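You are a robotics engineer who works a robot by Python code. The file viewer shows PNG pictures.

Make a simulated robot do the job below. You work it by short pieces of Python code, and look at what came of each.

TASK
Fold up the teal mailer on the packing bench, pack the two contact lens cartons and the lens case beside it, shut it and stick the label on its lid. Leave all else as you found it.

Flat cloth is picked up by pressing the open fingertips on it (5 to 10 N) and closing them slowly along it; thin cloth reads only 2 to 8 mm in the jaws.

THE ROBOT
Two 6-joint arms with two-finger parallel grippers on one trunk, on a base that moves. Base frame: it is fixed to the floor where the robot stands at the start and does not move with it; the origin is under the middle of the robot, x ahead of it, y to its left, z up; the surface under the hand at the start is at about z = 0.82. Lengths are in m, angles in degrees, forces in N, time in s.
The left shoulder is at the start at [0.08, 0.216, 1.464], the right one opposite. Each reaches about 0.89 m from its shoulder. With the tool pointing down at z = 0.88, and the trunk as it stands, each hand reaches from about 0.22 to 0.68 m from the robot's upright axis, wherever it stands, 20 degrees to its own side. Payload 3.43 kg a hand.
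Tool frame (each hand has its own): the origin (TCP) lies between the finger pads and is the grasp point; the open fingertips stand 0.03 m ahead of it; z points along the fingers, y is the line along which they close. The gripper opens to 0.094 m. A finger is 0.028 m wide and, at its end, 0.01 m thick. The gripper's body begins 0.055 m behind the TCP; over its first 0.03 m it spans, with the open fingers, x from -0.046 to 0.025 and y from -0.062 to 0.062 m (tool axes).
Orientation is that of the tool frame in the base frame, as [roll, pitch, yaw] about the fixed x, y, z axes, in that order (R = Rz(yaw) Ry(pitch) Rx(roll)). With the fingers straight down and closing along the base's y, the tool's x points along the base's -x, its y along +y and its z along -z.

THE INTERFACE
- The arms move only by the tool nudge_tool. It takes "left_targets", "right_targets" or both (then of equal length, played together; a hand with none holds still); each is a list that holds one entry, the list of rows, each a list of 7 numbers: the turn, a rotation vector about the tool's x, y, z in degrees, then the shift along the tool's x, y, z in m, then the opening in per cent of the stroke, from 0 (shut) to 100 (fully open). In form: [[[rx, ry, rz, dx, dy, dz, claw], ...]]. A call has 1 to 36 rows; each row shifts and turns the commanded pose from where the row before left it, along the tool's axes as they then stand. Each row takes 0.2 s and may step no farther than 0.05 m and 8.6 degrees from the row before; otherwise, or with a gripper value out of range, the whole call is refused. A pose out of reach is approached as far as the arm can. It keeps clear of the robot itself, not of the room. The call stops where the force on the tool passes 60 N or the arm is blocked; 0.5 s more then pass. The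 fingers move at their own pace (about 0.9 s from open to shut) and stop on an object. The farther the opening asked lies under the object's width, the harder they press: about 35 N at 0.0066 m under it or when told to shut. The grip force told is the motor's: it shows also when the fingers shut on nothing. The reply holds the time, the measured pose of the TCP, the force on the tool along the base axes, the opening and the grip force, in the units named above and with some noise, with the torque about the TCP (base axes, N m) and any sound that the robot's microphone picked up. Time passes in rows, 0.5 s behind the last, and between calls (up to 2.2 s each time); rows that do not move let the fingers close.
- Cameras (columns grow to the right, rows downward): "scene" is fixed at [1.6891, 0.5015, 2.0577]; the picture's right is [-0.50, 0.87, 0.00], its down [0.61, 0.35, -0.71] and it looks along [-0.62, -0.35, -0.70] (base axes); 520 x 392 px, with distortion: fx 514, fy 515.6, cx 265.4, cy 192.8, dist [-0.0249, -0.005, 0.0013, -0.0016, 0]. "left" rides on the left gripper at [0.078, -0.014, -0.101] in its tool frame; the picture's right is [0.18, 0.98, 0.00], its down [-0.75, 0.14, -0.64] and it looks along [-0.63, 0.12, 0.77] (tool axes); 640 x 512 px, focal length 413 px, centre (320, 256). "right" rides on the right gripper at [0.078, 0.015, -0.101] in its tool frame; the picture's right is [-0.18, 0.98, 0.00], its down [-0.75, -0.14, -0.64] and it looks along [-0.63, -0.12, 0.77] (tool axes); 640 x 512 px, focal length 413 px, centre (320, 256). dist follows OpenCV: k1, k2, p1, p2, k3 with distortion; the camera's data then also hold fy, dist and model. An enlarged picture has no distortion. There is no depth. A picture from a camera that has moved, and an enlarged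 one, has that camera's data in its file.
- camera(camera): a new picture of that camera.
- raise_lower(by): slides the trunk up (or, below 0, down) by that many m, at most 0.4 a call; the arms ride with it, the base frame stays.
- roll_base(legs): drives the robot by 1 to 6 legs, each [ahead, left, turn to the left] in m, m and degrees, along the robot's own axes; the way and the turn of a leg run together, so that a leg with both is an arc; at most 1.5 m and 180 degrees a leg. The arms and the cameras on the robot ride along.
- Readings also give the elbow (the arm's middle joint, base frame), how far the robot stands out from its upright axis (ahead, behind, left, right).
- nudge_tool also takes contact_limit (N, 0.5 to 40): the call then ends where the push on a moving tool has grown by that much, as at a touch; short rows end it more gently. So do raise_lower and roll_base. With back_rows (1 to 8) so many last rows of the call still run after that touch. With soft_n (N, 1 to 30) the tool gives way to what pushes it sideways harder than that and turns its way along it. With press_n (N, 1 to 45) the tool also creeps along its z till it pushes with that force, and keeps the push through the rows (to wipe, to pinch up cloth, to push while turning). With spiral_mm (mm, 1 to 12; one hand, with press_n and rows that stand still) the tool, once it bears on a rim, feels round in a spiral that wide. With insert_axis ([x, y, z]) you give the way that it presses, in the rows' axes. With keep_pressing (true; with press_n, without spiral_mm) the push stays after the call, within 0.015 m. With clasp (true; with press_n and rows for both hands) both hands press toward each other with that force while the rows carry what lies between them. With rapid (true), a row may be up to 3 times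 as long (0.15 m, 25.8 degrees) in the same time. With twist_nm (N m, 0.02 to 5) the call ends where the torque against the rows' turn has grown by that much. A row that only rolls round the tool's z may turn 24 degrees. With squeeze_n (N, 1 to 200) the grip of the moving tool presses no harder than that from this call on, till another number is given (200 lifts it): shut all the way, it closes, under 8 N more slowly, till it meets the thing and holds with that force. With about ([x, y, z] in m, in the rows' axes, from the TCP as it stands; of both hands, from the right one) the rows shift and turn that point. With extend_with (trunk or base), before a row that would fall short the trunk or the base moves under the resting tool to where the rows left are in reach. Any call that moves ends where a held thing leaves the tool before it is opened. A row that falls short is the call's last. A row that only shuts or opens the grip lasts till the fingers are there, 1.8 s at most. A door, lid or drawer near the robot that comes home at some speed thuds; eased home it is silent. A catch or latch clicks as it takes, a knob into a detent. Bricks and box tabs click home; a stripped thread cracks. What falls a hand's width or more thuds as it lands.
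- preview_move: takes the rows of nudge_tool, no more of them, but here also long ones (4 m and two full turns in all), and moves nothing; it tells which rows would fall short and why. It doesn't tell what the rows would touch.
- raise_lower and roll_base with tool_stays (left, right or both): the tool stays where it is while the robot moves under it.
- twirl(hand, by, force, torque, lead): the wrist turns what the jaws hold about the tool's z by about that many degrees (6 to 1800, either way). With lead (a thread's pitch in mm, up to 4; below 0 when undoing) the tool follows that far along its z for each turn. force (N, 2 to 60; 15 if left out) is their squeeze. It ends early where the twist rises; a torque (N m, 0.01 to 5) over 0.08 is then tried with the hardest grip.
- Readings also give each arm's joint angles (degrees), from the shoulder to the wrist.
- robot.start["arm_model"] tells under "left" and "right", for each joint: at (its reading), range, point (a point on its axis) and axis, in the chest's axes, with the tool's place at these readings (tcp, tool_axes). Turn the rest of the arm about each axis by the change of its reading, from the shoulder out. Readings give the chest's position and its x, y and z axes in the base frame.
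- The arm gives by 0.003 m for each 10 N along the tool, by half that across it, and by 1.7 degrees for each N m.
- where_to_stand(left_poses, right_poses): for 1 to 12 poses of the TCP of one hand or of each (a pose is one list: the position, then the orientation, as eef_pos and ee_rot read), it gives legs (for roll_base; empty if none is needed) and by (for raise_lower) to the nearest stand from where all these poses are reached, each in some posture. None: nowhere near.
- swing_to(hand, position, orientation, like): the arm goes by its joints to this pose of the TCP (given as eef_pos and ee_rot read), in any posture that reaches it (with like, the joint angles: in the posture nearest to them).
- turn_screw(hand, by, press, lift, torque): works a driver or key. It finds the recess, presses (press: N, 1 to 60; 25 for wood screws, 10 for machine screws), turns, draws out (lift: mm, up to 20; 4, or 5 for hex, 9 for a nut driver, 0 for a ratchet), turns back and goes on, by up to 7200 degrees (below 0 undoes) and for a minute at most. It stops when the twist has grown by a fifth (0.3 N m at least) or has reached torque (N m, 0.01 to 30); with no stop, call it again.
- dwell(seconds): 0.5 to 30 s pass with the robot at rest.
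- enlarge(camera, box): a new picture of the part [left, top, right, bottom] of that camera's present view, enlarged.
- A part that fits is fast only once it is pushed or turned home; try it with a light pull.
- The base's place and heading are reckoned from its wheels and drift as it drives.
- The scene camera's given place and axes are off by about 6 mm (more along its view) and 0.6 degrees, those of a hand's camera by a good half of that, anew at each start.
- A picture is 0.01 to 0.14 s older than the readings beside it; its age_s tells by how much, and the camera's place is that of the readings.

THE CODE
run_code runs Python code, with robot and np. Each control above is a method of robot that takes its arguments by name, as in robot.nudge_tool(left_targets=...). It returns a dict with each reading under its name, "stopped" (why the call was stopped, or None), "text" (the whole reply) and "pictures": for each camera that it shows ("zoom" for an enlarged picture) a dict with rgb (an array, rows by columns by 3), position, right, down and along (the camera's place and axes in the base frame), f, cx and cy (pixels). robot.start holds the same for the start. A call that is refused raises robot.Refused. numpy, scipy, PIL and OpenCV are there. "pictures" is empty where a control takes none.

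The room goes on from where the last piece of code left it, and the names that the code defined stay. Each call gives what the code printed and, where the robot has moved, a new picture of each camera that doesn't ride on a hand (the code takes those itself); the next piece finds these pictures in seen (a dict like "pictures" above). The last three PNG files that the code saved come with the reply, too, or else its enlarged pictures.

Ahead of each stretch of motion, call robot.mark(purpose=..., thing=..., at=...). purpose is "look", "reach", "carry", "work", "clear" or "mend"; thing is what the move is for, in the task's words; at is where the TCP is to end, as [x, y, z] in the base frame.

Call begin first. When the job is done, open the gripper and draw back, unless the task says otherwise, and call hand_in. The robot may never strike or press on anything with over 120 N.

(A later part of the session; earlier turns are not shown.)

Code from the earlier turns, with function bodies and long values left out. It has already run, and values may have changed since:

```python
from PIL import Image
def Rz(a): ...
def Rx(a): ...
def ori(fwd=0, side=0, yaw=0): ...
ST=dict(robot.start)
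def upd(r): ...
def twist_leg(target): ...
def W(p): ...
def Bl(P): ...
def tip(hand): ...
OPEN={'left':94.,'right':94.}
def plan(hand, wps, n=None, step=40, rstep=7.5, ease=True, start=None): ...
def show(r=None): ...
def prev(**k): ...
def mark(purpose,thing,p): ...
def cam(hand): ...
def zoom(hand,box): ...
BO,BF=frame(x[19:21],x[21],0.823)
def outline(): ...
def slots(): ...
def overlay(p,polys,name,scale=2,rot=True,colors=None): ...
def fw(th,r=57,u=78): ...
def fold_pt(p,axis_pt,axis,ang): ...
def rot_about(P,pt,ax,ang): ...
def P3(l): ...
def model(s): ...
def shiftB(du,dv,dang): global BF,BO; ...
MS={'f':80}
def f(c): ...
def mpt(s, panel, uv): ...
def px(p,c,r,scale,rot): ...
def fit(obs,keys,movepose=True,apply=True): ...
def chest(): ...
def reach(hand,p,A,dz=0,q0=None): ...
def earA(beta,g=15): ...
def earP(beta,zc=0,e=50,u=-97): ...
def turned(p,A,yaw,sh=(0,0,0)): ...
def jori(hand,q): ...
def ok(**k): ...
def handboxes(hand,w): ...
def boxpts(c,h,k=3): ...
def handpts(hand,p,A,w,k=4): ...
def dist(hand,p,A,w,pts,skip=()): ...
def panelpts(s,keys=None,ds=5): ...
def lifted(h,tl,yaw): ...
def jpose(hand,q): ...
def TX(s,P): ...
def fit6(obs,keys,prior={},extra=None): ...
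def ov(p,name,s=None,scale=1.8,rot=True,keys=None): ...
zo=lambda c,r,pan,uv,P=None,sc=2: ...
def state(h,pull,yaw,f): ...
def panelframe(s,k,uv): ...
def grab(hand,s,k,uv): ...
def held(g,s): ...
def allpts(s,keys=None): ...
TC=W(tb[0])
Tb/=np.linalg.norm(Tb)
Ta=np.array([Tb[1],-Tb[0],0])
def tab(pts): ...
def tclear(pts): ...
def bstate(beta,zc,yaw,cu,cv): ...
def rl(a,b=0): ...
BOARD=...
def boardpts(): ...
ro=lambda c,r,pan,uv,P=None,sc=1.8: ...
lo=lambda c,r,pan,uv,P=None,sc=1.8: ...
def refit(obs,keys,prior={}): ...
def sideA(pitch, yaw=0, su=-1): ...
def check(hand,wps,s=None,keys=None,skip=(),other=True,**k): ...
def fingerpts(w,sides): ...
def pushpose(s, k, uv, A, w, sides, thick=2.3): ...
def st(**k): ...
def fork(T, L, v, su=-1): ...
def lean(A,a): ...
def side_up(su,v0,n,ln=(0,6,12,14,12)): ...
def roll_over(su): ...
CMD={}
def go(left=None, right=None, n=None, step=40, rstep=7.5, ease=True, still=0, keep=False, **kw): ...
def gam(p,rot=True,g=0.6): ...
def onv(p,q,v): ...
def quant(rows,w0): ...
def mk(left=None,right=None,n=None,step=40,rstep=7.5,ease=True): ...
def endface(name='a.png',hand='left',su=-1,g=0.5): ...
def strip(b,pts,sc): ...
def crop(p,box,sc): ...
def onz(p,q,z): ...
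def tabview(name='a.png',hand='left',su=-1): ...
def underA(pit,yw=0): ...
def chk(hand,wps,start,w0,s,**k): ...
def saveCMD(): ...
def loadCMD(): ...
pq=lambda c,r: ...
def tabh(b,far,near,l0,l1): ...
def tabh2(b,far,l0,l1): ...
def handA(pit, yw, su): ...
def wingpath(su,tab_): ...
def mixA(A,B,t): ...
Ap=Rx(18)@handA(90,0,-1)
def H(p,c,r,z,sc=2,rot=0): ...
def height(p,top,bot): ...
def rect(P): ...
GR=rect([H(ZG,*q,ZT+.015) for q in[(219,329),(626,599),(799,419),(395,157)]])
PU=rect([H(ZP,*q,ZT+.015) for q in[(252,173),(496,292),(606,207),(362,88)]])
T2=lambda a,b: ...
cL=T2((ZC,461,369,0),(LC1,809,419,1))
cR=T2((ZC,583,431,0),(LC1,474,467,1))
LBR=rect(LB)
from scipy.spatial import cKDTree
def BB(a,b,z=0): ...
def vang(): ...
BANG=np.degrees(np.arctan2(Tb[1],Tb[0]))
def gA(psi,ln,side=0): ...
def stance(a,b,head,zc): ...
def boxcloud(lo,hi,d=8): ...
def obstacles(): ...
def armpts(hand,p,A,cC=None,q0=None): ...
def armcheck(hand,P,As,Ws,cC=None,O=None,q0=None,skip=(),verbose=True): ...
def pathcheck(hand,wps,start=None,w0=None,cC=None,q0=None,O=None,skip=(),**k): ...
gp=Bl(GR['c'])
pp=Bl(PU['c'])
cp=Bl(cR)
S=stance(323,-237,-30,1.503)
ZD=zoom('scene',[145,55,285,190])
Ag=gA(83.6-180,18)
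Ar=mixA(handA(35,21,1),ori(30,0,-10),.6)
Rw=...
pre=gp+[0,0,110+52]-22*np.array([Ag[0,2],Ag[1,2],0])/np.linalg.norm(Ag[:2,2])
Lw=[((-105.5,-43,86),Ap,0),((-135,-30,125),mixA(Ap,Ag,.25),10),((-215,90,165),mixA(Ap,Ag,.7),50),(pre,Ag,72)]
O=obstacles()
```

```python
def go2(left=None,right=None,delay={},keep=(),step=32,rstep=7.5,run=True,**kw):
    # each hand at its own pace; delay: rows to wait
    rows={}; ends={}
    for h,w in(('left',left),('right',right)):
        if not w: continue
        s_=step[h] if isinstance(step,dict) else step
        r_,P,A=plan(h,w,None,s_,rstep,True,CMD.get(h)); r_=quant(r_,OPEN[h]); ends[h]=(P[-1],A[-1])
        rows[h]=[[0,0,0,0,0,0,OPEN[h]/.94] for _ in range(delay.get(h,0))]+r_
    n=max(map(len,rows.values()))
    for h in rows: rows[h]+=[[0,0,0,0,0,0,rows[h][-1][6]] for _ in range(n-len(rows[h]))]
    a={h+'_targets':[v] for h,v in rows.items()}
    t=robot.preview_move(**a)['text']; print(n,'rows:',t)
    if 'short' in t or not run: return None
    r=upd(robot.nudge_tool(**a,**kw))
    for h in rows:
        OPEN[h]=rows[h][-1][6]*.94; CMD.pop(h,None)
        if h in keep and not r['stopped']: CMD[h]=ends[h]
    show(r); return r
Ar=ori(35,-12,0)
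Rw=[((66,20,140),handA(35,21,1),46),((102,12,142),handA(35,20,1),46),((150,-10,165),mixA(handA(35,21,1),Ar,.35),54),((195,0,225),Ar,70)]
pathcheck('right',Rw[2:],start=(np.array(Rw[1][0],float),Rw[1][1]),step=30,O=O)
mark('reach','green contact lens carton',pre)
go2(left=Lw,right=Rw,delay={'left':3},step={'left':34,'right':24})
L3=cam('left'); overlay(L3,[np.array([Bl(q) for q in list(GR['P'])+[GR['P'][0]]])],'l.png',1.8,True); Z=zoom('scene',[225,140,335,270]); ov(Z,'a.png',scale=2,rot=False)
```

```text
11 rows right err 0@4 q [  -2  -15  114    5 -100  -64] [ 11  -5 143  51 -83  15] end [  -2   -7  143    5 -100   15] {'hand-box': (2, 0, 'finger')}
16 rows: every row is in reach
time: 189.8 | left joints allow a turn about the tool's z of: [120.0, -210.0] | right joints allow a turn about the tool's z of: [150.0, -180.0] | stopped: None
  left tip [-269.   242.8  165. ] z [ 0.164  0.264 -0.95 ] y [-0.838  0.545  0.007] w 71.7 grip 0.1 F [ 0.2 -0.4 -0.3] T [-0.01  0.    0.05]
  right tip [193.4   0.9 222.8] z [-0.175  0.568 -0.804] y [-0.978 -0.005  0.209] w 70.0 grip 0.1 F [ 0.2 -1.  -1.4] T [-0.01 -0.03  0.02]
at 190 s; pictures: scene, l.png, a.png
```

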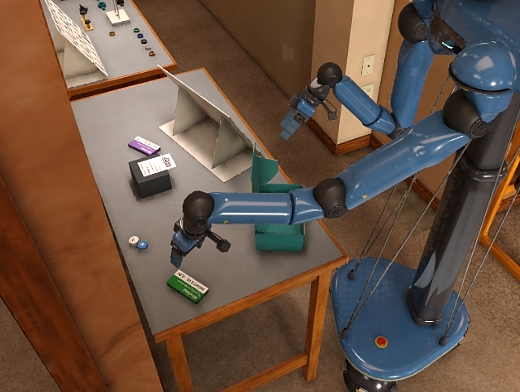

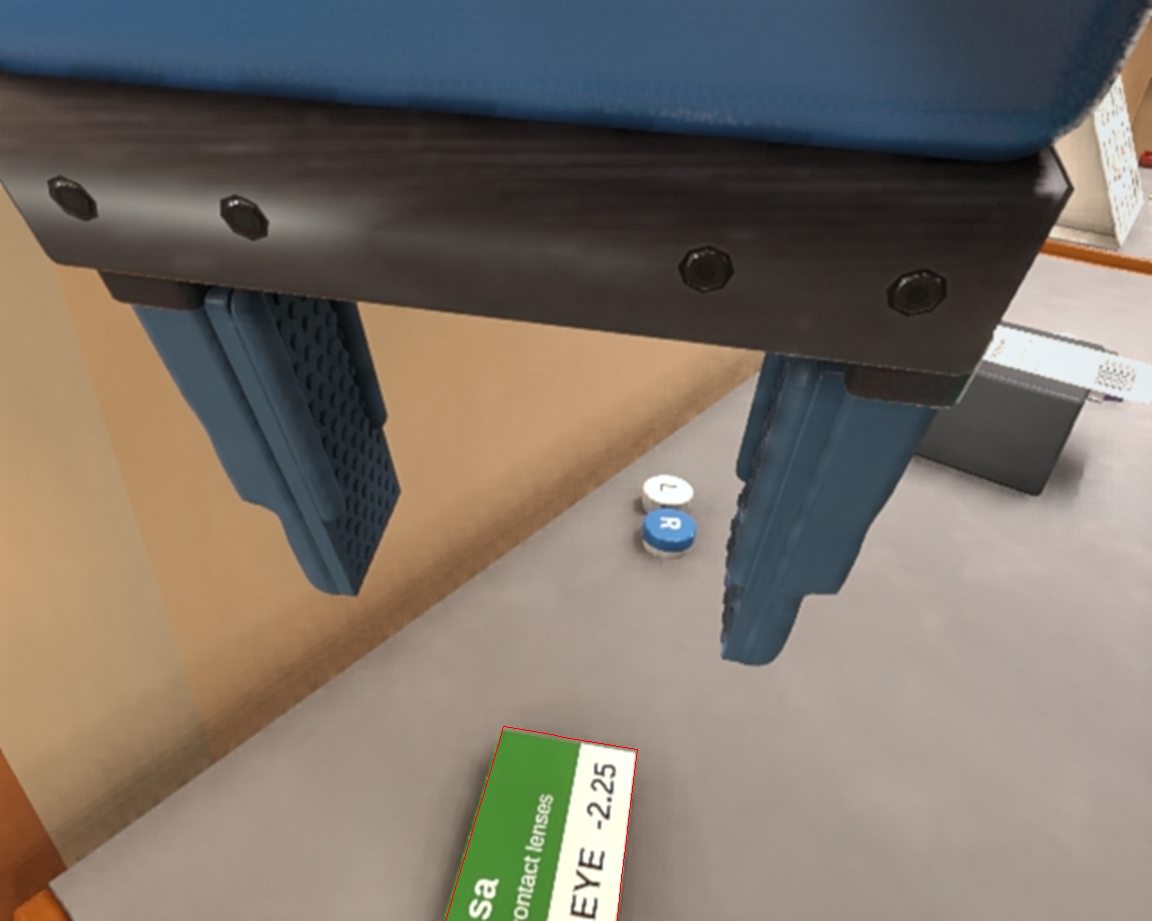

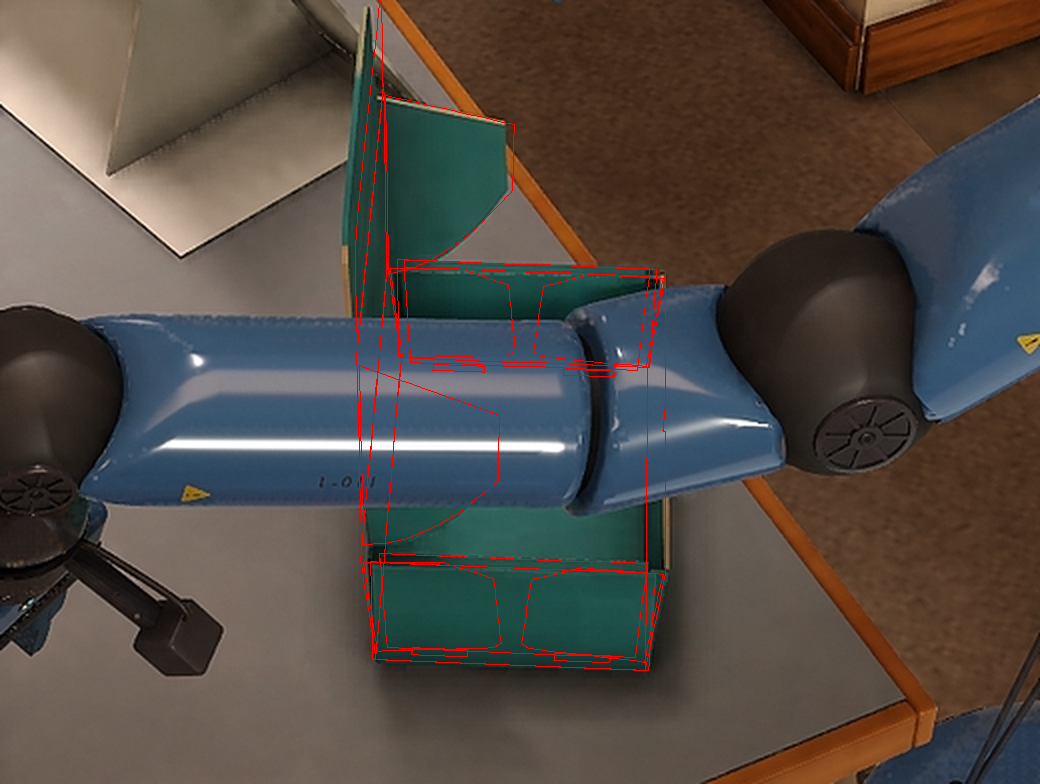

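```python
MS.update(lid=3,wr=83); O=obstacles(); c0,C0=chest()
g=gp.copy(); g[2]=3.2
pathcheck('left',[(g,Ag,72)],start=(tip('left')[0]-[0,0,110],Ag),cC=(c0-[0,0,.11],C0),O=O)
mark('reach','green contact lens carton',g)
r=upd(robot.raise_lower(by=-0.11)); show(r); print(ST['chest position'])
go2(left=[(g+[-2,-3,16],Ag,72),(g,Ag,72)],step=20)
L3=cam('left'); overlay(L3,[np.array([Bl(q) for q in list(GR['P'])+[GR['P'][0]]])],'l.png',1.8,True)
```

```text
2 rows left err 0@0 q [  7  49  36  13 -89 -47] [  8  53  53  13 -76 -46] end [  7  53  36  13 -76 -47] {}
time: 191.7 | stopped: None
  left tip [-269.5  241.    56.3] z [ 0.166  0.263 -0.951] y [-0.838  0.546  0.005] w 71.7 grip 0.1 F [ 0.5 -0.  -0.6] T [-0.01 -0.    0.03]
  right tip [194.2   0.3 114.8] z [-0.176  0.569 -0.803] y [-0.978 -0.007  0.209] w 70.0 grip 0.0 F [-0.   0.8 -0.2] T [-0.01 -0.   -0.01]
[0.4445, 0.3941, 1.285]
4 rows: every row is in reach
time: 193.2 | left joints allow a turn about the tool's z of: [120.0, -220.0] | stopped: None
  left tip [-259.   259.2    2.4] z [ 0.164  0.252 -0.954] y [-0.839  0.544  0.   ] w 71.7 grip 0.1 F [-0.2 -0.1  0.5] T [0.   0.   0.04]
  right tip [193.1   0.8 113.5] z [-0.176  0.569 -0.803] y [-0.978 -0.007  0.209] w 70.0 grip 0.0 F [0.1 0.  0.5] T [ 0.01 -0.    0.03]
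at 193 s; pictures: scene, l.png
```

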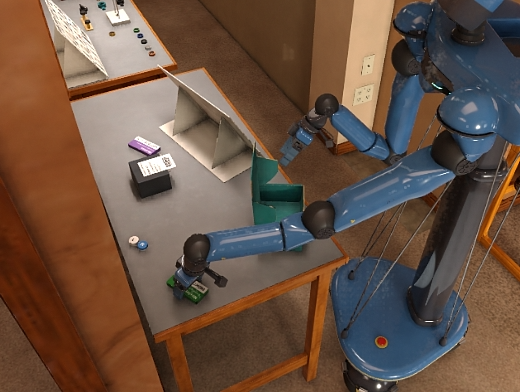

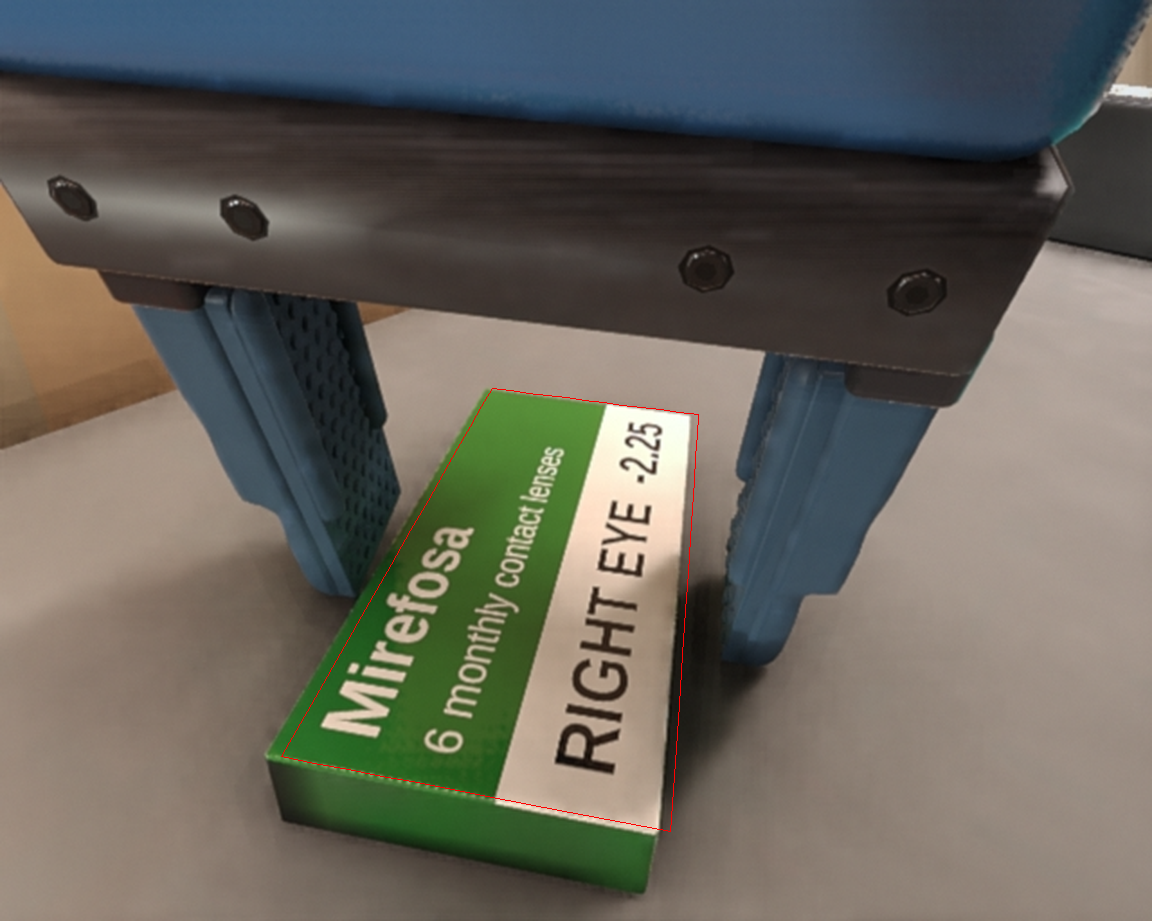

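```python
r=upd(robot.nudge_tool(left_targets=[[[0,0,0,0,0,0,44/.94]]],squeeze_n=15)); OPEN['left']=44; show(r)
p,A=tip('left'); HELD={}
def cuboid(c,ang,L,Wd,h,z0):
    X=np.stack(np.meshgrid(np.linspace(-L/2,L/2,16),np.linspace(-Wd/2,Wd/2,8),[0,h],indexing='ij'),-1).reshape(-1,3)
    return X@Rz(ang).T+[c[0],c[1],z0]
HELD['left']=(cuboid(gp,83.6-vang()+90,114.5,55,15,-2.5)-p)@A; Ahold=A; phold=p
mark('carry','green contact lens carton',(-30,4,6))
print(ST['trunk travel left (down, up)'])
r=upd(robot.raise_lower(by=0.215)); show(r); print(ST['chest position'],ST['trunk travel left (down, up)'])
def heldcheck(hand,wps,O,**k):
    rows,P,A=plan(hand,wps,start=CMD.get(hand),**k); T=cKDTree(O); print('held',[round(T.query(HELD[hand]@a.T+p)[0].min()) for p,a in zip(P,A)])
Apl=Rz(-(83.6-180-vang()))@Ahold; print(np.round(Apl,3))
Lw=[((-215,120,185),mixA(Ahold,Apl,.4),44),((-140,-30,140),mixA(Ahold,Apl,.85),44),((-55,-32,112),Apl,44),((-30,2,88),Apl,44),((-30,4,40),Apl,44)]
pathcheck('left',Lw,step=38,O=O); heldcheck('left',Lw,O['box'],step=38)
```

```text
time: 194.9 | left joints allow a turn about the tool's z of: [120.0, -220.0] | stopped: None
  left tip [-259.1  259.5    2.9] z [ 0.166  0.251 -0.954] y [-0.842  0.539 -0.005] w 53.7 grip 13.3 F [0.6 0.  1.1] T [ 0.02  0.02 -0.01]
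  right tip [193.1   0.6 113.6] z [-0.176  0.569 -0.803] y [-0.978 -0.007  0.209] w 70.0 grip 0.1 F [ 0.3 -0.3 -0.2] T [-0.01 -0.03  0.02]
[-0.616, 0.224]
time: 198.1 | stopped: None
  left tip [-258.3  258.6  217.4] z [ 0.164  0.25  -0.954] y [-0.842  0.539 -0.003] w 53.4 grip 12.8 F [ 0.1 -0.2 -0.1] T [ 0.02 -0.04 -0.04]
  right tip [192.5   0.7 326.7] z [-0.174  0.569 -0.804] y [-0.978 -0.006  0.208] w 70.0 grip 0.1 F [ 0.6 -0.5  0. ] T [-0.01  0.05 -0.02]
[0.4443, 0.3936, 1.4984] [-0.831, 0.009]
[[ 0.005 -1.     0.004]
 [-0.954 -0.004  0.301]
 [-0.301 -0.005 -0.954]]
15 rows left err 0@12 q [-27  -6  34  -6 -93 -47] [  6  54 112  13 -71  22] end [-26   3  84  -6 -71  22] {'hand-box': (13, 14, 'body')}
held [203, 189, 161, 134, 110, 87, 64, 46, 30, 13, 4, 2, 24, 20, 14, 12]
at 198 s; pictures: scene
```

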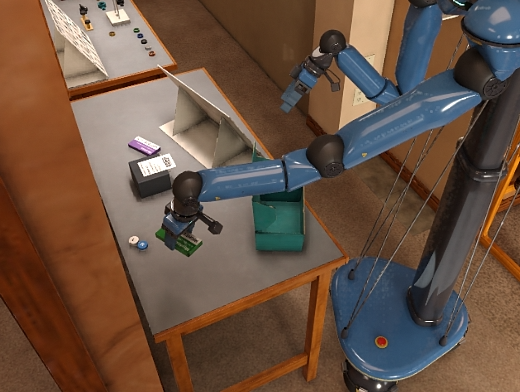

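```python
Lw=[((-225,100,180),mixA(Ahold,Apl,.45),44),((-175,-35,130),mixA(Ahold,Apl,.9),44),((-110,-62,108),Apl,44),((-48,-42,100),Apl,44),((-30,2,86),Apl,44),((-30,4,40),Apl,44)]
pathcheck('left',Lw,step=38,O=O); heldcheck('left',Lw,O['box'],step=38)
```

```text
16 rows left err 0@15 q [-27 -11  34  -6 -93 -47] [  6  54 112  13 -71  22] end [-26   3  84  -6 -71  22] {'hand-box': (13, 15, 'body')}
held [203, 190, 164, 140, 119, 99, 82, 70, 58, 44, 20, 23, 21, 20, 18, 15, 12]
at 198 s; pictures: none, as the robot has not moved
```

```python
go2(left=Lw,step=38)
L3=cam('left'); p,A=tip('left'); ov(L3,'l.png'); Z=zoom('scene',[225,140,335,270]); ov(Z,'a.png',scale=2,rot=False)
pathcheck('left',[((-30,4,5.6),Apl,66)],O=O)
```

```text
16 rows: every row is in reach
time: 201.8 | left joints allow a turn about the tool's z of: [190.0, -150.0] | stopped: None
  left tip [-30.3   3.6  38.7] z [ 0.004  0.306 -0.952] y [-1.    -0.003 -0.005] w 53.4 grip 12.0 F [-0.4 -0.7 -0.9] T [-0.    0.04  0.03]
  right tip [192.1   0.4 328.3] z [-0.176  0.569 -0.803] y [-0.978 -0.007  0.209] w 70.0 grip 0.1 F [ 0.2 -0.2  0. ] T [-0.01 -0.    0.03]
1 rows left err 0@1 q [-26   3  77  -6 -71  22] [-26   4  85  -6 -65  23] end [-26   4  77  -6 -65  23] {'arm-box': (73, 1), 'hand-box': (1, 1, 'finger')}
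at 202 s; pictures: scene, l.png, a.png
```

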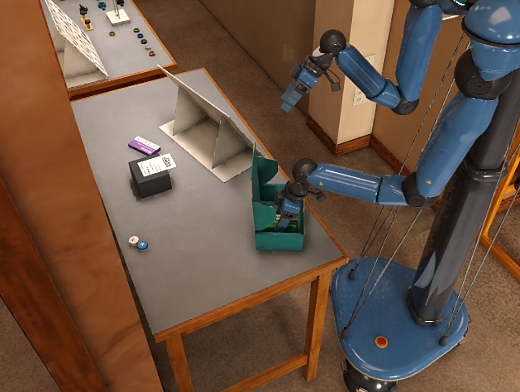

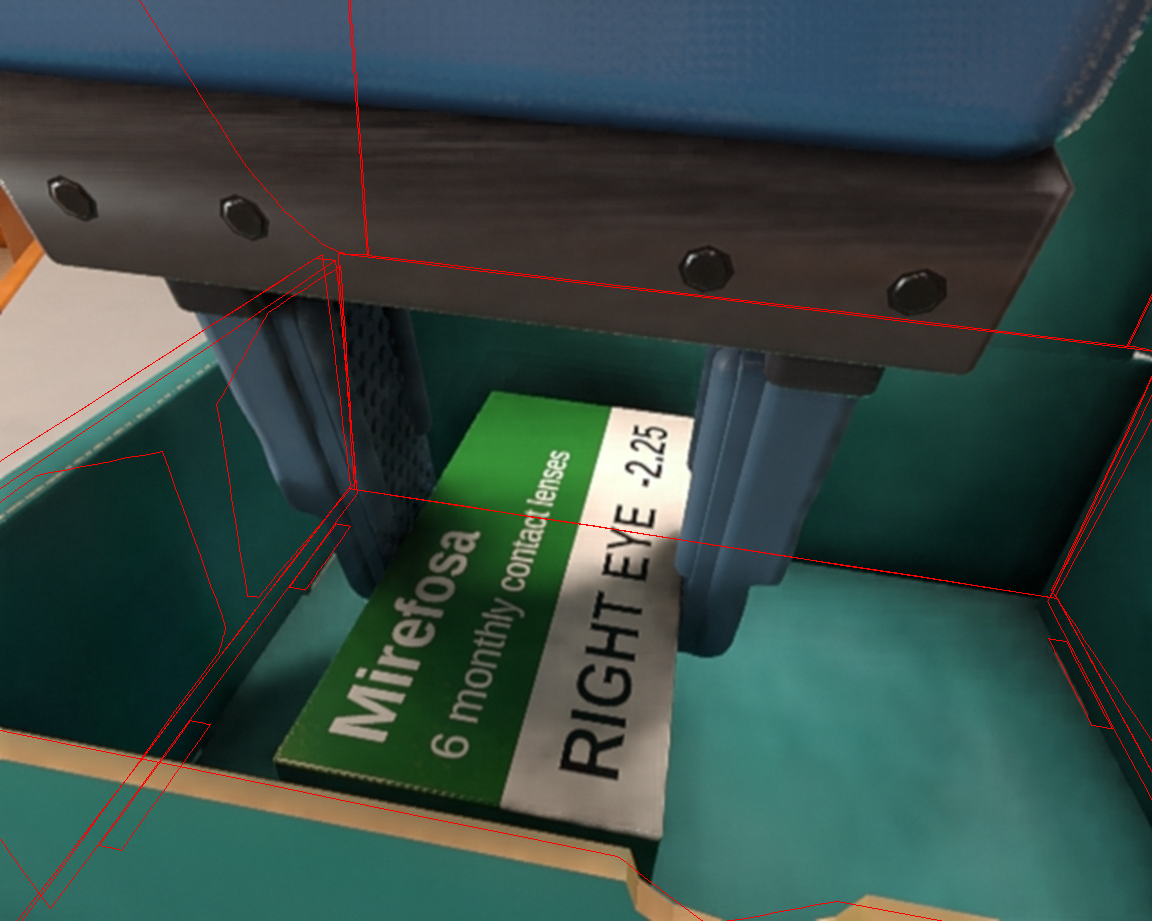

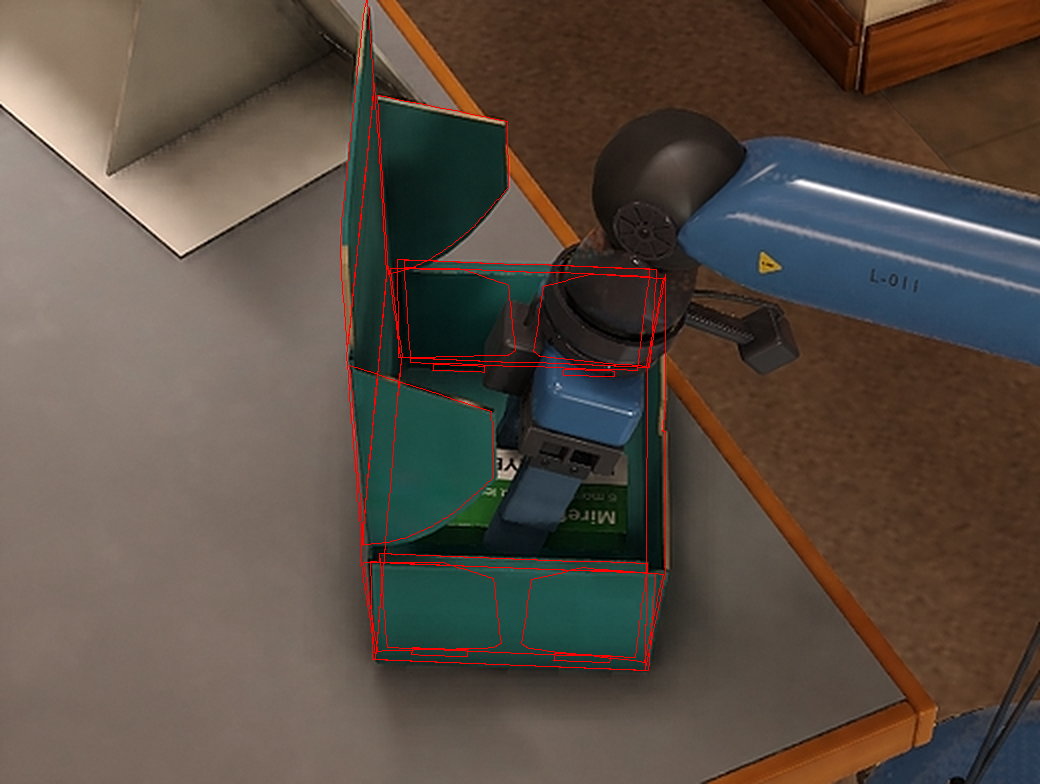

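```python
go2(left=[((-30,7,5.8),Apl,44)],step=14)
Apk=Rx(25)@handA(90,0,-1); pk=BB(-76,53,150); print(np.round(pk))
Lw=[((-30,7,8),Apl,64),((-30,0,50),Apl,64),((-36,-30,104),mixA(Apl,Apk,.1),60),((-110,-85,135),mixA(Apl,Apk,.55),45),(pk,Apk,30)]
pathcheck('left',Lw,step=35,O=O,w0=64)
mark('clear','green contact lens carton',pk)
r=upd(robot.nudge_tool(left_targets=[[[0,0,0,0,0,0,64/.94]]],squeeze_n=200)); OPEN['left']=64
go2(left=Lw[1:],step=35)
Z=zoom('scene',[225,140,335,270]); ov(Z,'a.png',scale=2,rot=False)
```

```text
3 rows: every row is in reach
time: 202.8 | left joints allow a turn about the tool's z of: [190.0, -150.0] | stopped: None
  left tip [-30.7   7.    7. ] z [ 0.003  0.306 -0.952] y [-1.    -0.001 -0.003] w 53.4 grip 12.3 F [-0.4  0.1  0. ] T [ 0.01  0.   -0.02]
  right tip [192.1   0.7 328.2] z [-0.174  0.569 -0.804] y [-0.978 -0.006  0.208] w 70.0 grip 0.1 F [-0.4  0.5 -0.4] T [ 0.   -0.01  0.01]
[-217. -202.  148.]
15 rows left err 0@14 q [ -28  -38   77   -8  -85 -117] [ 20   5 134  11 -65  22] end [  20  -38  134   11  -74 -117] {'arm-box': (72, 0), 'hand-box': (3, 0, 'finger')}
15 rows: left hand would fall short: row 15 (row 15: the arm would meet the robot's body; short by 0.016 m and 3.0 degrees; no clear posture reaches the last pose from here; it does with the base 0.071 m ahead and 0.071 to the left; it does with the tool turned by [13.0, 7.0, 0.0] degrees about the base axes; with extend_with the robot looks for a place from which the rows are in reach)
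at 204 s; pictures: scene, a.png
```

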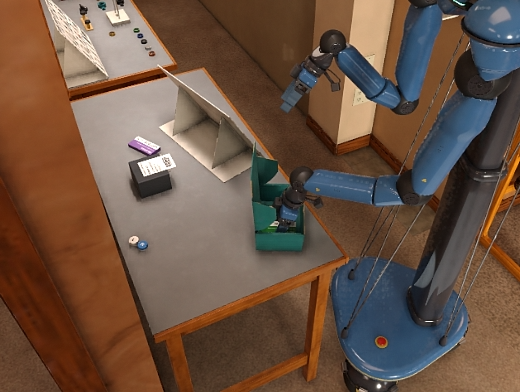

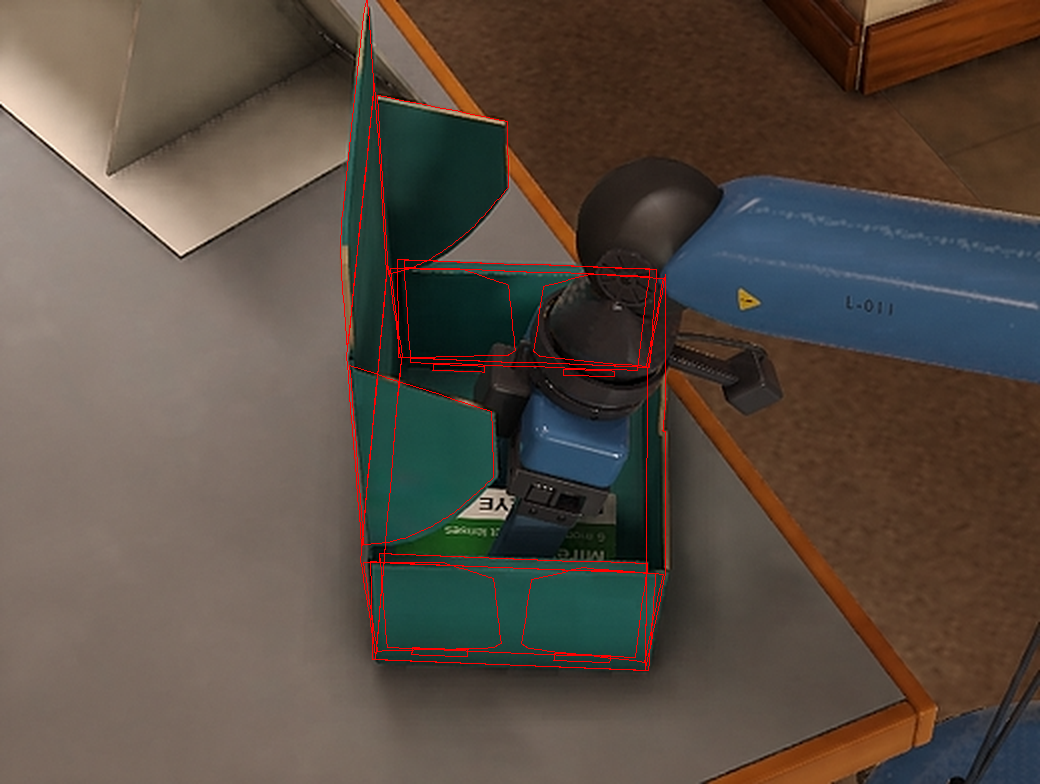

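```python
pk=np.array([-195,-105,150.])
Lw=[((-30,0,50),Apl,64),((-36,-28,104),mixA(Apl,Apk,.1),60),((-110,-70,135),mixA(Apl,Apk,.55),45),(pk,Apk,30)]
pathcheck('left',Lw,step=35,O=O)
go2(left=Lw,step=35)
def basepose(a,b,head):
    P=TC+np.array(Ta)*a/1000+np.array(Tb)*b/1000; return [P[0],P[1],BANG-head]
def drivecheck(leg,n=12):
    x,y,h=ST['robot x, y, heading']; O=obstacles(); out={}
    for t in np.linspace(0,1,n):
        th=np.radians(leg[2]*t); V=np.eye(2) if abs(th)<1e-6 else np.array([[np.sin(th),-(1-np.cos(th))],[1-np.cos(th),np.sin(th)]])/th
        d=Rz(h)@np.r_[V@(np.array(leg[:2])*t),0]; R=Rz(leg[2]*t); o=np.array([x,y,0]); mv=lambda p:Bl(o+d+R@(W(p)-o))
        for hd in('left','right'):
            p,A=tip(hd); _,_,P_=armpts(hd,p,A,None,np.array(ST[hd+'_joint angles'],float)); P_=[mv(q) for q in P_]
            for k in O:
                T=cKDTree(O[k]); v=min(dist(hd,mv(p),BF.T@R@BF@A,OPEN[hd],O[k])[0],T.query(np.linspace(P_[0],P_[1],20))[0].min()-52,T.query(np.linspace(P_[1],P_[2],20))[0].min()-44)
                out[hd+'-'+k]=min(out.get(hd+'-'+k,999),round(v))
        lg=Rz(-(h+leg[2]*t))@(W(BB(55,52))-o-d); out['leg ahead']=min(out.get('leg ahead',9),round(lg[0],2))
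    print({k:v for k,v in out.items() if v<150})
tgt=basepose(335,-232,-28); leg=twist_leg(tgt); print(tgt,leg); drivecheck(leg)
Z=zoom('scene',[225,140,335,270]); ov(Z,'a.png',scale=2,rot=False)
```

```text
15 rows left err 0@11 q [-28 -22  77  -8 -85 -99] [  3   5 126   4 -65  22] end [  3 -22 126   4 -79 -99] {'arm-box': (71, 0), 'hand-box': (4, 0, 'finger')}
15 rows: every row is in reach
time: 207.0 | left joints allow a turn about the tool's z of: [70.0, -270.0] | stopped: None
  left tip [-193.9 -103.2  148.8] z [ 0.006  0.43  -0.903] y [0.    0.903 0.431] w 29.6 grip 0.1 F [ 0.5 -0.1  0.1] T [ 0.02 -0.04  0.01]
  right tip [192.    0.4 328.3] z [-0.176  0.569 -0.803] y [-0.978 -0.007  0.209] w 70.0 grip 0.0 F [-0.4  0.7  0.9] T [ 0.01 -0.   -0.01]
[np.float64(0.34633516122828056), np.float64(0.10164643872847495), np.float64(-6.750308299134481)] [0.07618251657566959, -0.30838024284584514, 50.54969170086552]
{'left-box': 108, 'right-board': 108, 'right-box': 50, 'leg ahead': np.float64(0.35)}
at 207 s; pictures: scene, a.png
```

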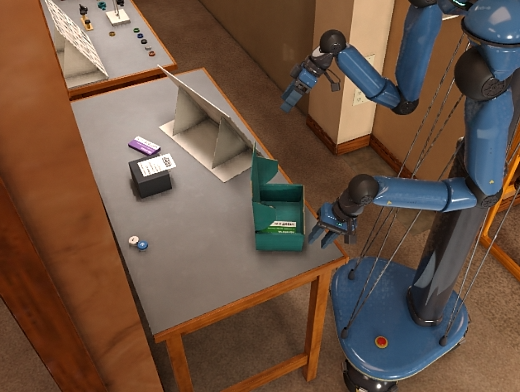

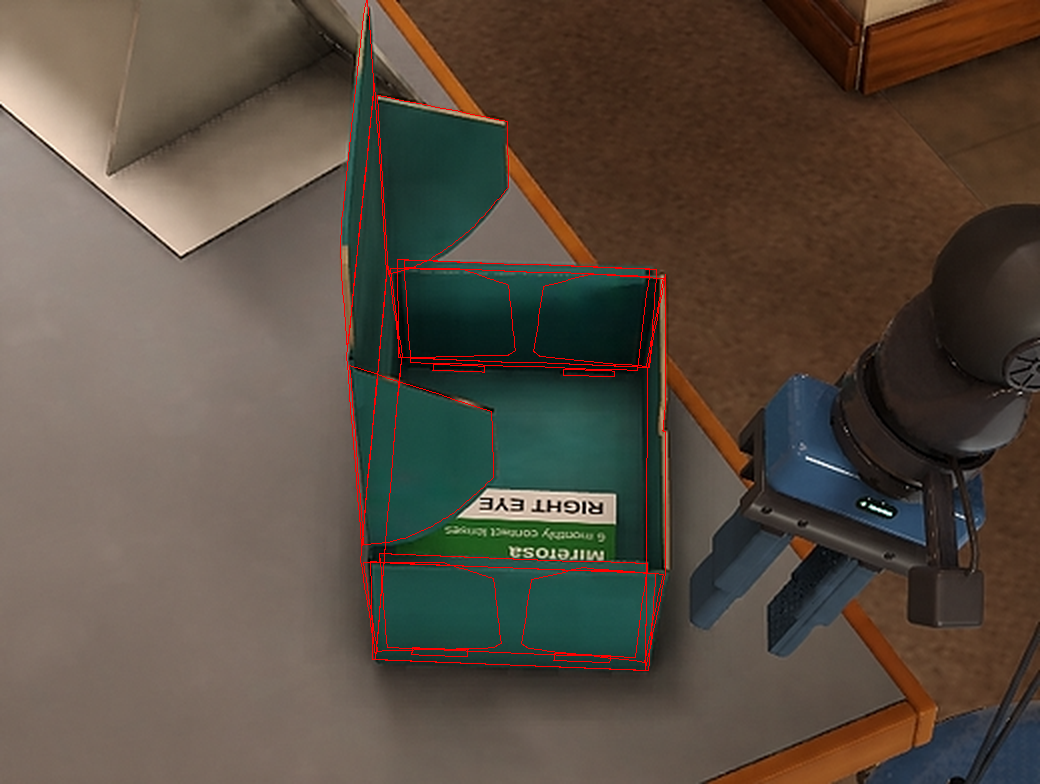

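```python
O=obstacles(); ax=BF.T@np.array([np.cos(np.radians(-94.3)),np.sin(np.radians(-94.3)),0])
for st_ in[(335,-232,-28),(320,-215,-28),(305,-205,-30),(290,-200,-32)]:
    print(st_,'leg',np.round((Rz(-(BANG-st_[2]))@(W(BB(55,52))-np.r_[basepose(*st_)[:2],0]))[:2],2))
    for ln,off in((10,0),(10,18),(16,22)):
        armcheck('right',[pp+off*ax],[gA(85.7-180,ln)],[70],stance(*st_,1.505),O)
    for zc in(1.44,1.42): armcheck('right',[cp],[gA(-60,22)],[50],stance(*st_,zc),O)
```

```text
(335, -232, -28) leg [0.38 0.11]
right err 0@0 q [ 57  40  20  -6 -51  34] [ 57  40  20  -6 -51  34] end [ 57  40  20  -6 -51  34] {'arm-board': (37, 0), 'hand-board': (81, 0, 'wrist'), 'hand-printer': (36, 0, 'cam')}
right err 9@0 q [ 58  44  12  -7 -46  33] [ 58  44  12  -7 -46  33] end [ 58  44  12  -7 -46  33] {'arm-board': (45, 0), 'hand-board': (86, 0, 'wrist'), 'hand-printer': (45, 0, 'cam')}
right err 1@0 q [ 57  43  12 -12 -42  38] [ 57  43  12 -12 -42  38] end [ 57  43  12 -12 -42  38] {'arm-board': (41, 0), 'hand-board': (80, 0, 'wrist'), 'hand-printer': (32, 0, 'cam')}
right err 9@0 q [  6  49  12 -21 -47  59] [  6  49  12 -21 -47  59] end [  6  49  12 -21 -47  59] {'hand-wall': (47, 0, 'finger')}
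right err 0@0 q [  6  49  17 -20 -52  58] [  6  49  17 -20 -52  58] end [  6  49  17 -20 -52  58] {'arm-box': (83, 0), 'hand-wall': (47, 0, 'finger')}
(320, -215, -28) leg [0.36 0.11]
right err 0@0 q [ 60  35  29  -6 -55  31] [ 60  35  29  -6 -55  31] end [ 60  35  29  -6 -55  31] {'arm-board': (30, 0), 'hand-board': (81, 0, 'wrist'), 'hand-printer': (36, 0, 'cam')}
right err 4@0 q [ 61  44  12  -6 -47  31] [ 61  44  12  -6 -47  31] end [ 61  44  12  -6 -47  31] {'arm-board': (49, 0), 'hand-board': (86, 0, 'wrist'), 'hand-printer': (45, 0, 'cam')}
right err 0@0 q [ 60  36  26 -10 -48  34] [ 60  36  26 -10 -48  34] end [ 60  36  26 -10 -48  34] {'arm-board': (30, 0), 'hand-board': (80, 0, 'wrist'), 'hand-printer': (32, 0, 'cam')}
right err 0@0 q [  7  41  29 -19 -55  55] [  7  41  29 -19 -55  55] end [  7  41  29 -19 -55  55] {'arm-box': (64, 0), 'hand-wall': (47, 0, 'finger')}
right err 0@0 q [  7  37  39 -18 -62  53] [  7  37  39 -18 -62  53] end [  7  37  39 -18 -62  53] {'arm-board': (73, 0), 'arm-box': (36, 0), 'hand-wall': (47, 0, 'finger')}
(305, -205, -30) leg [0.35 0.09]
right err 0@0 q [ 65  35  30  -5 -56  27] [ 65  35  30  -5 -56  27] end [ 65  35  30  -5 -56  27] {'arm-board': (33, 0), 'hand-board': (81, 0, 'wrist'), 'hand-printer': (36, 0, 'cam')}
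right err 4@0 q [ 66  44  12  -6 -46  27] [ 66  44  12  -6 -46  27] end [ 66  44  12  -6 -46  27] {'arm-board': (52, 0), 'hand-board': (86, 0, 'wrist'), 'hand-printer': (45, 0, 'cam')}
right err 0@0 q [ 65  36  27  -9 -48  30] [ 65  36  27  -9 -48  30] end [ 65  36  27  -9 -48  30] {'arm-board': (33, 0), 'hand-board': (80, 0, 'wrist'), 'hand-printer': (32, 0, 'cam')}
right err 0@0 q [ 11  33  43 -17 -61  51] [ 11  33  43 -17 -61  51] end [ 11  33  43 -17 -61  51] {'arm-board': (81, 0), 'arm-box': (32, 0), 'hand-wall': (47, 0, 'finger')}
right err 0@0 q [ 11  31  50 -17 -66  49] [ 11  31  50 -17 -66  49] end [ 11  31  50 -17 -66  49] {'arm-board': (65, 0), 'arm-box': (13, 0), 'hand-wall': (47, 0, 'finger')}
(290, -200, -32) leg [0.34 0.07]
right err 0@0 q [ 69  37  26  -5 -53  25] [ 69  37  26  -5 -53  25] end [ 69  37  26  -5 -53  25] {'arm-board': (40, 0), 'hand-board': (81, 0, 'wrist'), 'hand-printer': (36, 0, 'cam')}
right err 7@0 q [ 70  44  12  -5 -46  25] [ 70  44  12  -5 -46  25] end [ 70  44  12  -5 -46  25] {'arm-board': (54, 0), 'hand-board': (86, 0, 'wrist'), 'hand-printer': (45, 0, 'cam')}
right err 0@0 q [ 69  38  22  -8 -45  28] [ 69  38  22  -8 -45  28] end [ 69  38  22  -8 -45  28] {'arm-board': (41, 0), 'hand-board': (80, 0, 'wrist'), 'hand-printer': (32, 0, 'cam')}
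right err 0@0 q [ 14  29  50 -17 -64  48] [ 14  29  50 -17 -64  48] end [ 14  29  50 -17 -64  48] {'arm-board': (79, 0), 'arm-box': (12, 0), 'hand-wall': (47, 0, 'finger')}
right err 0@0 q [ 14  27  56 -16 -68  47] [ 14  27  56 -16 -68  47] end [ 14  27  56 -16 -68  47] {'arm-board': (69, 0), 'arm-box': (-2, 0), 'hand-wall': (47, 0, 'finger')}
at 207 s; pictures: none, as the robot has not moved
```

```python
tgt=basepose(310,-212,-29); leg=twist_leg(tgt); print(tgt,leg); drivecheck(leg)
mark('reach','purple contact lens carton',pp)
r=upd(robot.roll_base(legs=[leg])); show(r); print(ST['robot x, y, heading'],ST['chest position'])
R3=cam('right'); L3=cam('left')
def rp(R_): return np.array([Bl(q) for q in list(R_['P'])+[R_['P'][0]]])
def ovall(p,name,scale=1.8,rot=True):
    m=model(MS); circ=[np.array([Bl(c+0.01575*np.array([np.cos(t),np.sin(t),0])) for t in np.linspace(0,6.29,20)]) for c in(cL,cR)]
    overlay(p,[TX(MS,v) for v in m.values()]+[rp(PU),rp(LBR),np.array([Bl(b_) for b_ in list(BOARD)+[BOARD[0]]])]+circ,name,scale,rot)
ovall(R3,'r.png'); ovall(L3,'l.png')
```

```text
[np.float64(0.37701806823908135), np.float64(0.11078751182557604), np.float64(-5.750308299134481)] [0.09569825480582365, -0.2847809252508219, 51.549691700865516]
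{'left-box': 108, 'right-board': 113, 'right-box': 50, 'leg ahead': np.float64(0.35)}
time: 210.3 | stopped: None
  left tip [-199.2 -211.9  147.3] z [-0.328  0.279 -0.903] y [-0.693  0.578  0.431] w 29.6 grip 0.1 F [-0.4  0.2 -0.5] T [ 0.04 -0.02  0.  ]
  right tip [-30.  153.6 327.2] z [-0.547  0.232 -0.805] y [-0.626 -0.752  0.208] w 70.0 grip 0.0 F [ 0.8 -0.4  0.9] T [-0.02 -0.04 -0.01]
[0.3762, 0.1135, -7.4] [0.3763, 0.1123, 1.4976]
at 210 s; pictures: scene, r.png, l.png
```

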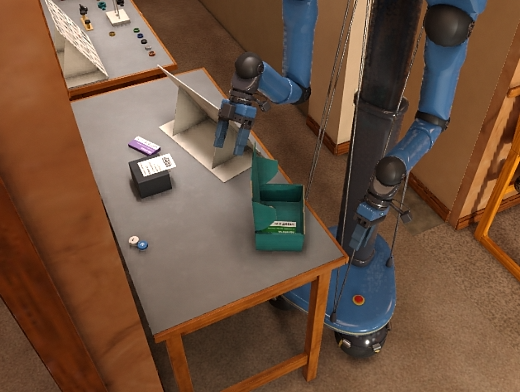

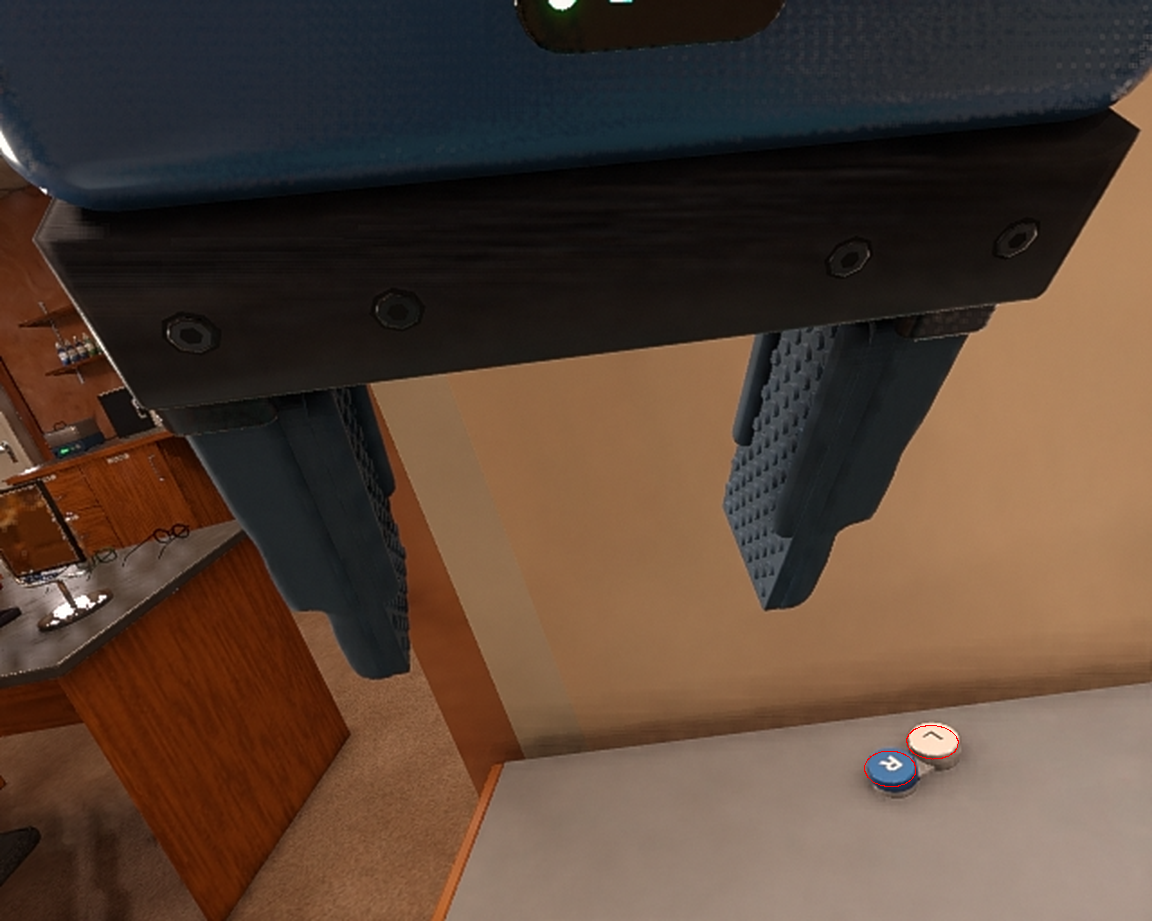

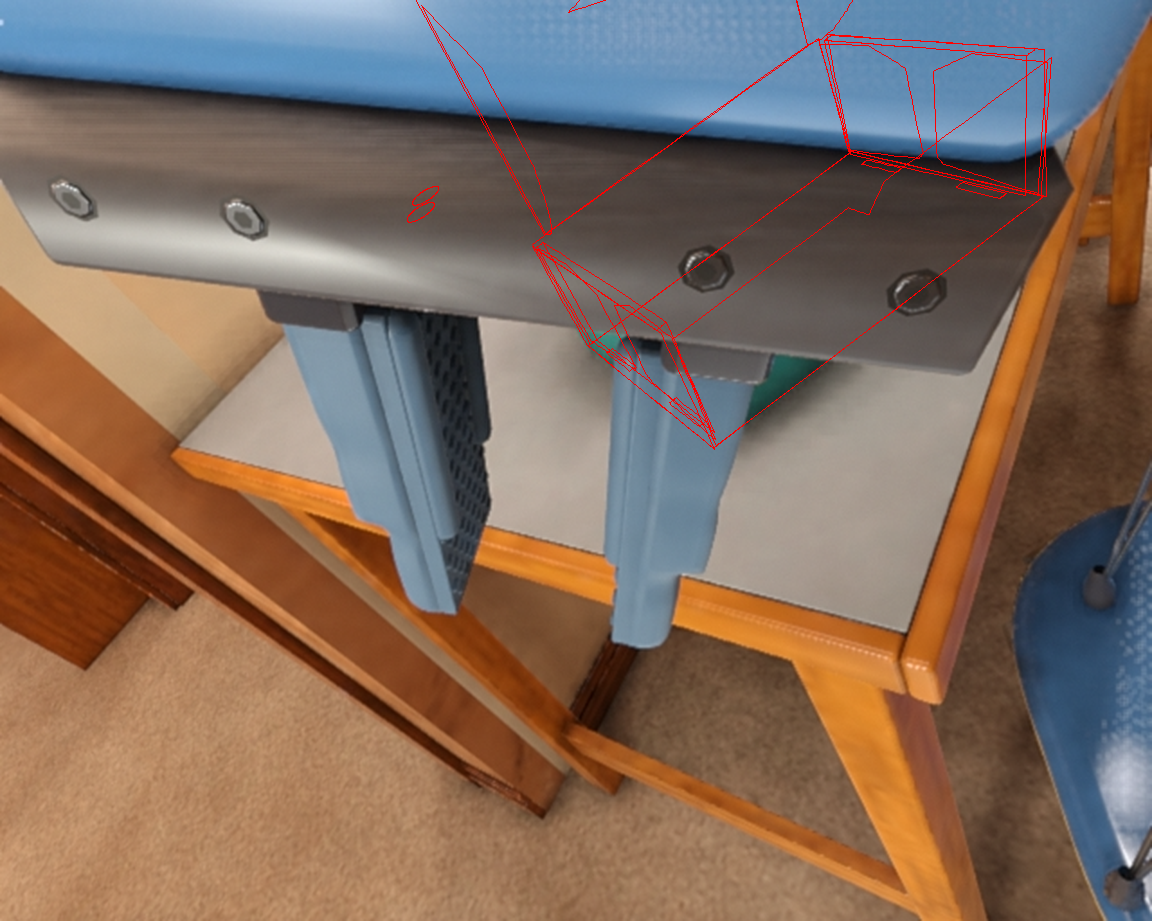

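```python
O=obstacles(); p,A=tip('right'); print(np.round(tab(p)),np.round(tab(pp)))
Ap_=gA(85.7-180,11); g=pp+6*ax; g[2]=2.2
Rw=[(BB(470,350,335),mixA(A,gA(-75,32),.6),70),(BB(690,410,275),gA(-85,24),72),(BB(772,418,150),gA(-92,15),72),(g+[0,0,62],Ap_,72)]
pathcheck('right',Rw,step=38,O=O); pathcheck('right',[(g,Ap_,72)],start=(Rw[-1][0],Ap_),step=10,O=O); go2(right=Rw,step=38,run=False)
print(robot.preview_move(**mk(right=Rw+[(g,Ap_,72)],step=38))['text'])
```

```text
[[259. 274. 330.]] [[776. 410.   6.]]
20 rows right err 0@2 q [  -2   -7   54  -12 -110   15] [ 60  29 144   5 -73  28] end [ 60  29  54  -5 -73  28] {'arm-board': (36, 20), 'hand-board': (75, 18, 'body'), 'hand-box': (59, 0, 'finger')}
8 rows right err 0@2 q [ 60  29  27  -6 -73  28] [ 60  37  54  -5 -54  30] end [ 60  37  27  -6 -54  30] {'arm-board': (28, 5), 'hand-board': (82, 6, 'wrist'), 'hand-printer': (34, 8, 'cam')}
20 rows: every row is in reach
every row is in reach
at 210 s; pictures: scene
```

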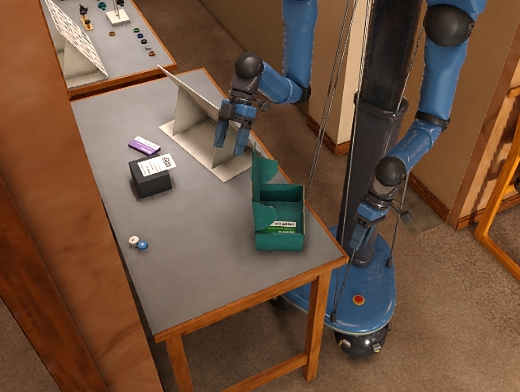

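```python
Rw[-1]=(g+[0,0,62]+14*ax,Ap_,72)
mark('reach','purple contact lens carton',g)
go2(right=Rw,step=38); print(ST['chest position'],np.round(tab(Bl(ST['right_elbow']))),np.round(tab(np.array(armpts('right',*tip('right'),None,np.array(ST['right_joint angles']))[2]))))
R3=cam('right'); ovall(R3,'r.png'); ZD=zoom('scene',[110,20,290,160]); Image.fromarray(gam(ZD,rot=False,g=0.8)).resize((1040,784),Image.LANCZOS).save('a.png')
```

```text
20 rows: every row is in reach
time: 214.8 | right joints allow a turn about the tool's z of: [140.0, -200.0] | stopped: None
  left tip [-199.9 -213.   148.7] z [-0.329  0.28  -0.902] y [-0.692  0.578  0.432] w 29.6 grip 0.1 F [-0.3  0.   0. ] T [-0.02  0.03 -0.01]
  right tip [367.2 537.8  65.4] z [ 0.099  0.167 -0.981] y [-0.859  0.511 -0.   ] w 70.0 grip 0.0 F [-0.1 -0.   0. ] T [-0.01  0.02  0.01]
[0.3758, 0.1146, 1.4973] [[585. 140. 387.]] [[462. -45. 677.]
 [584. 140. 388.]
 [753. 397. 298.]]
at 215 s; pictures: scene, r.png, a.png
```

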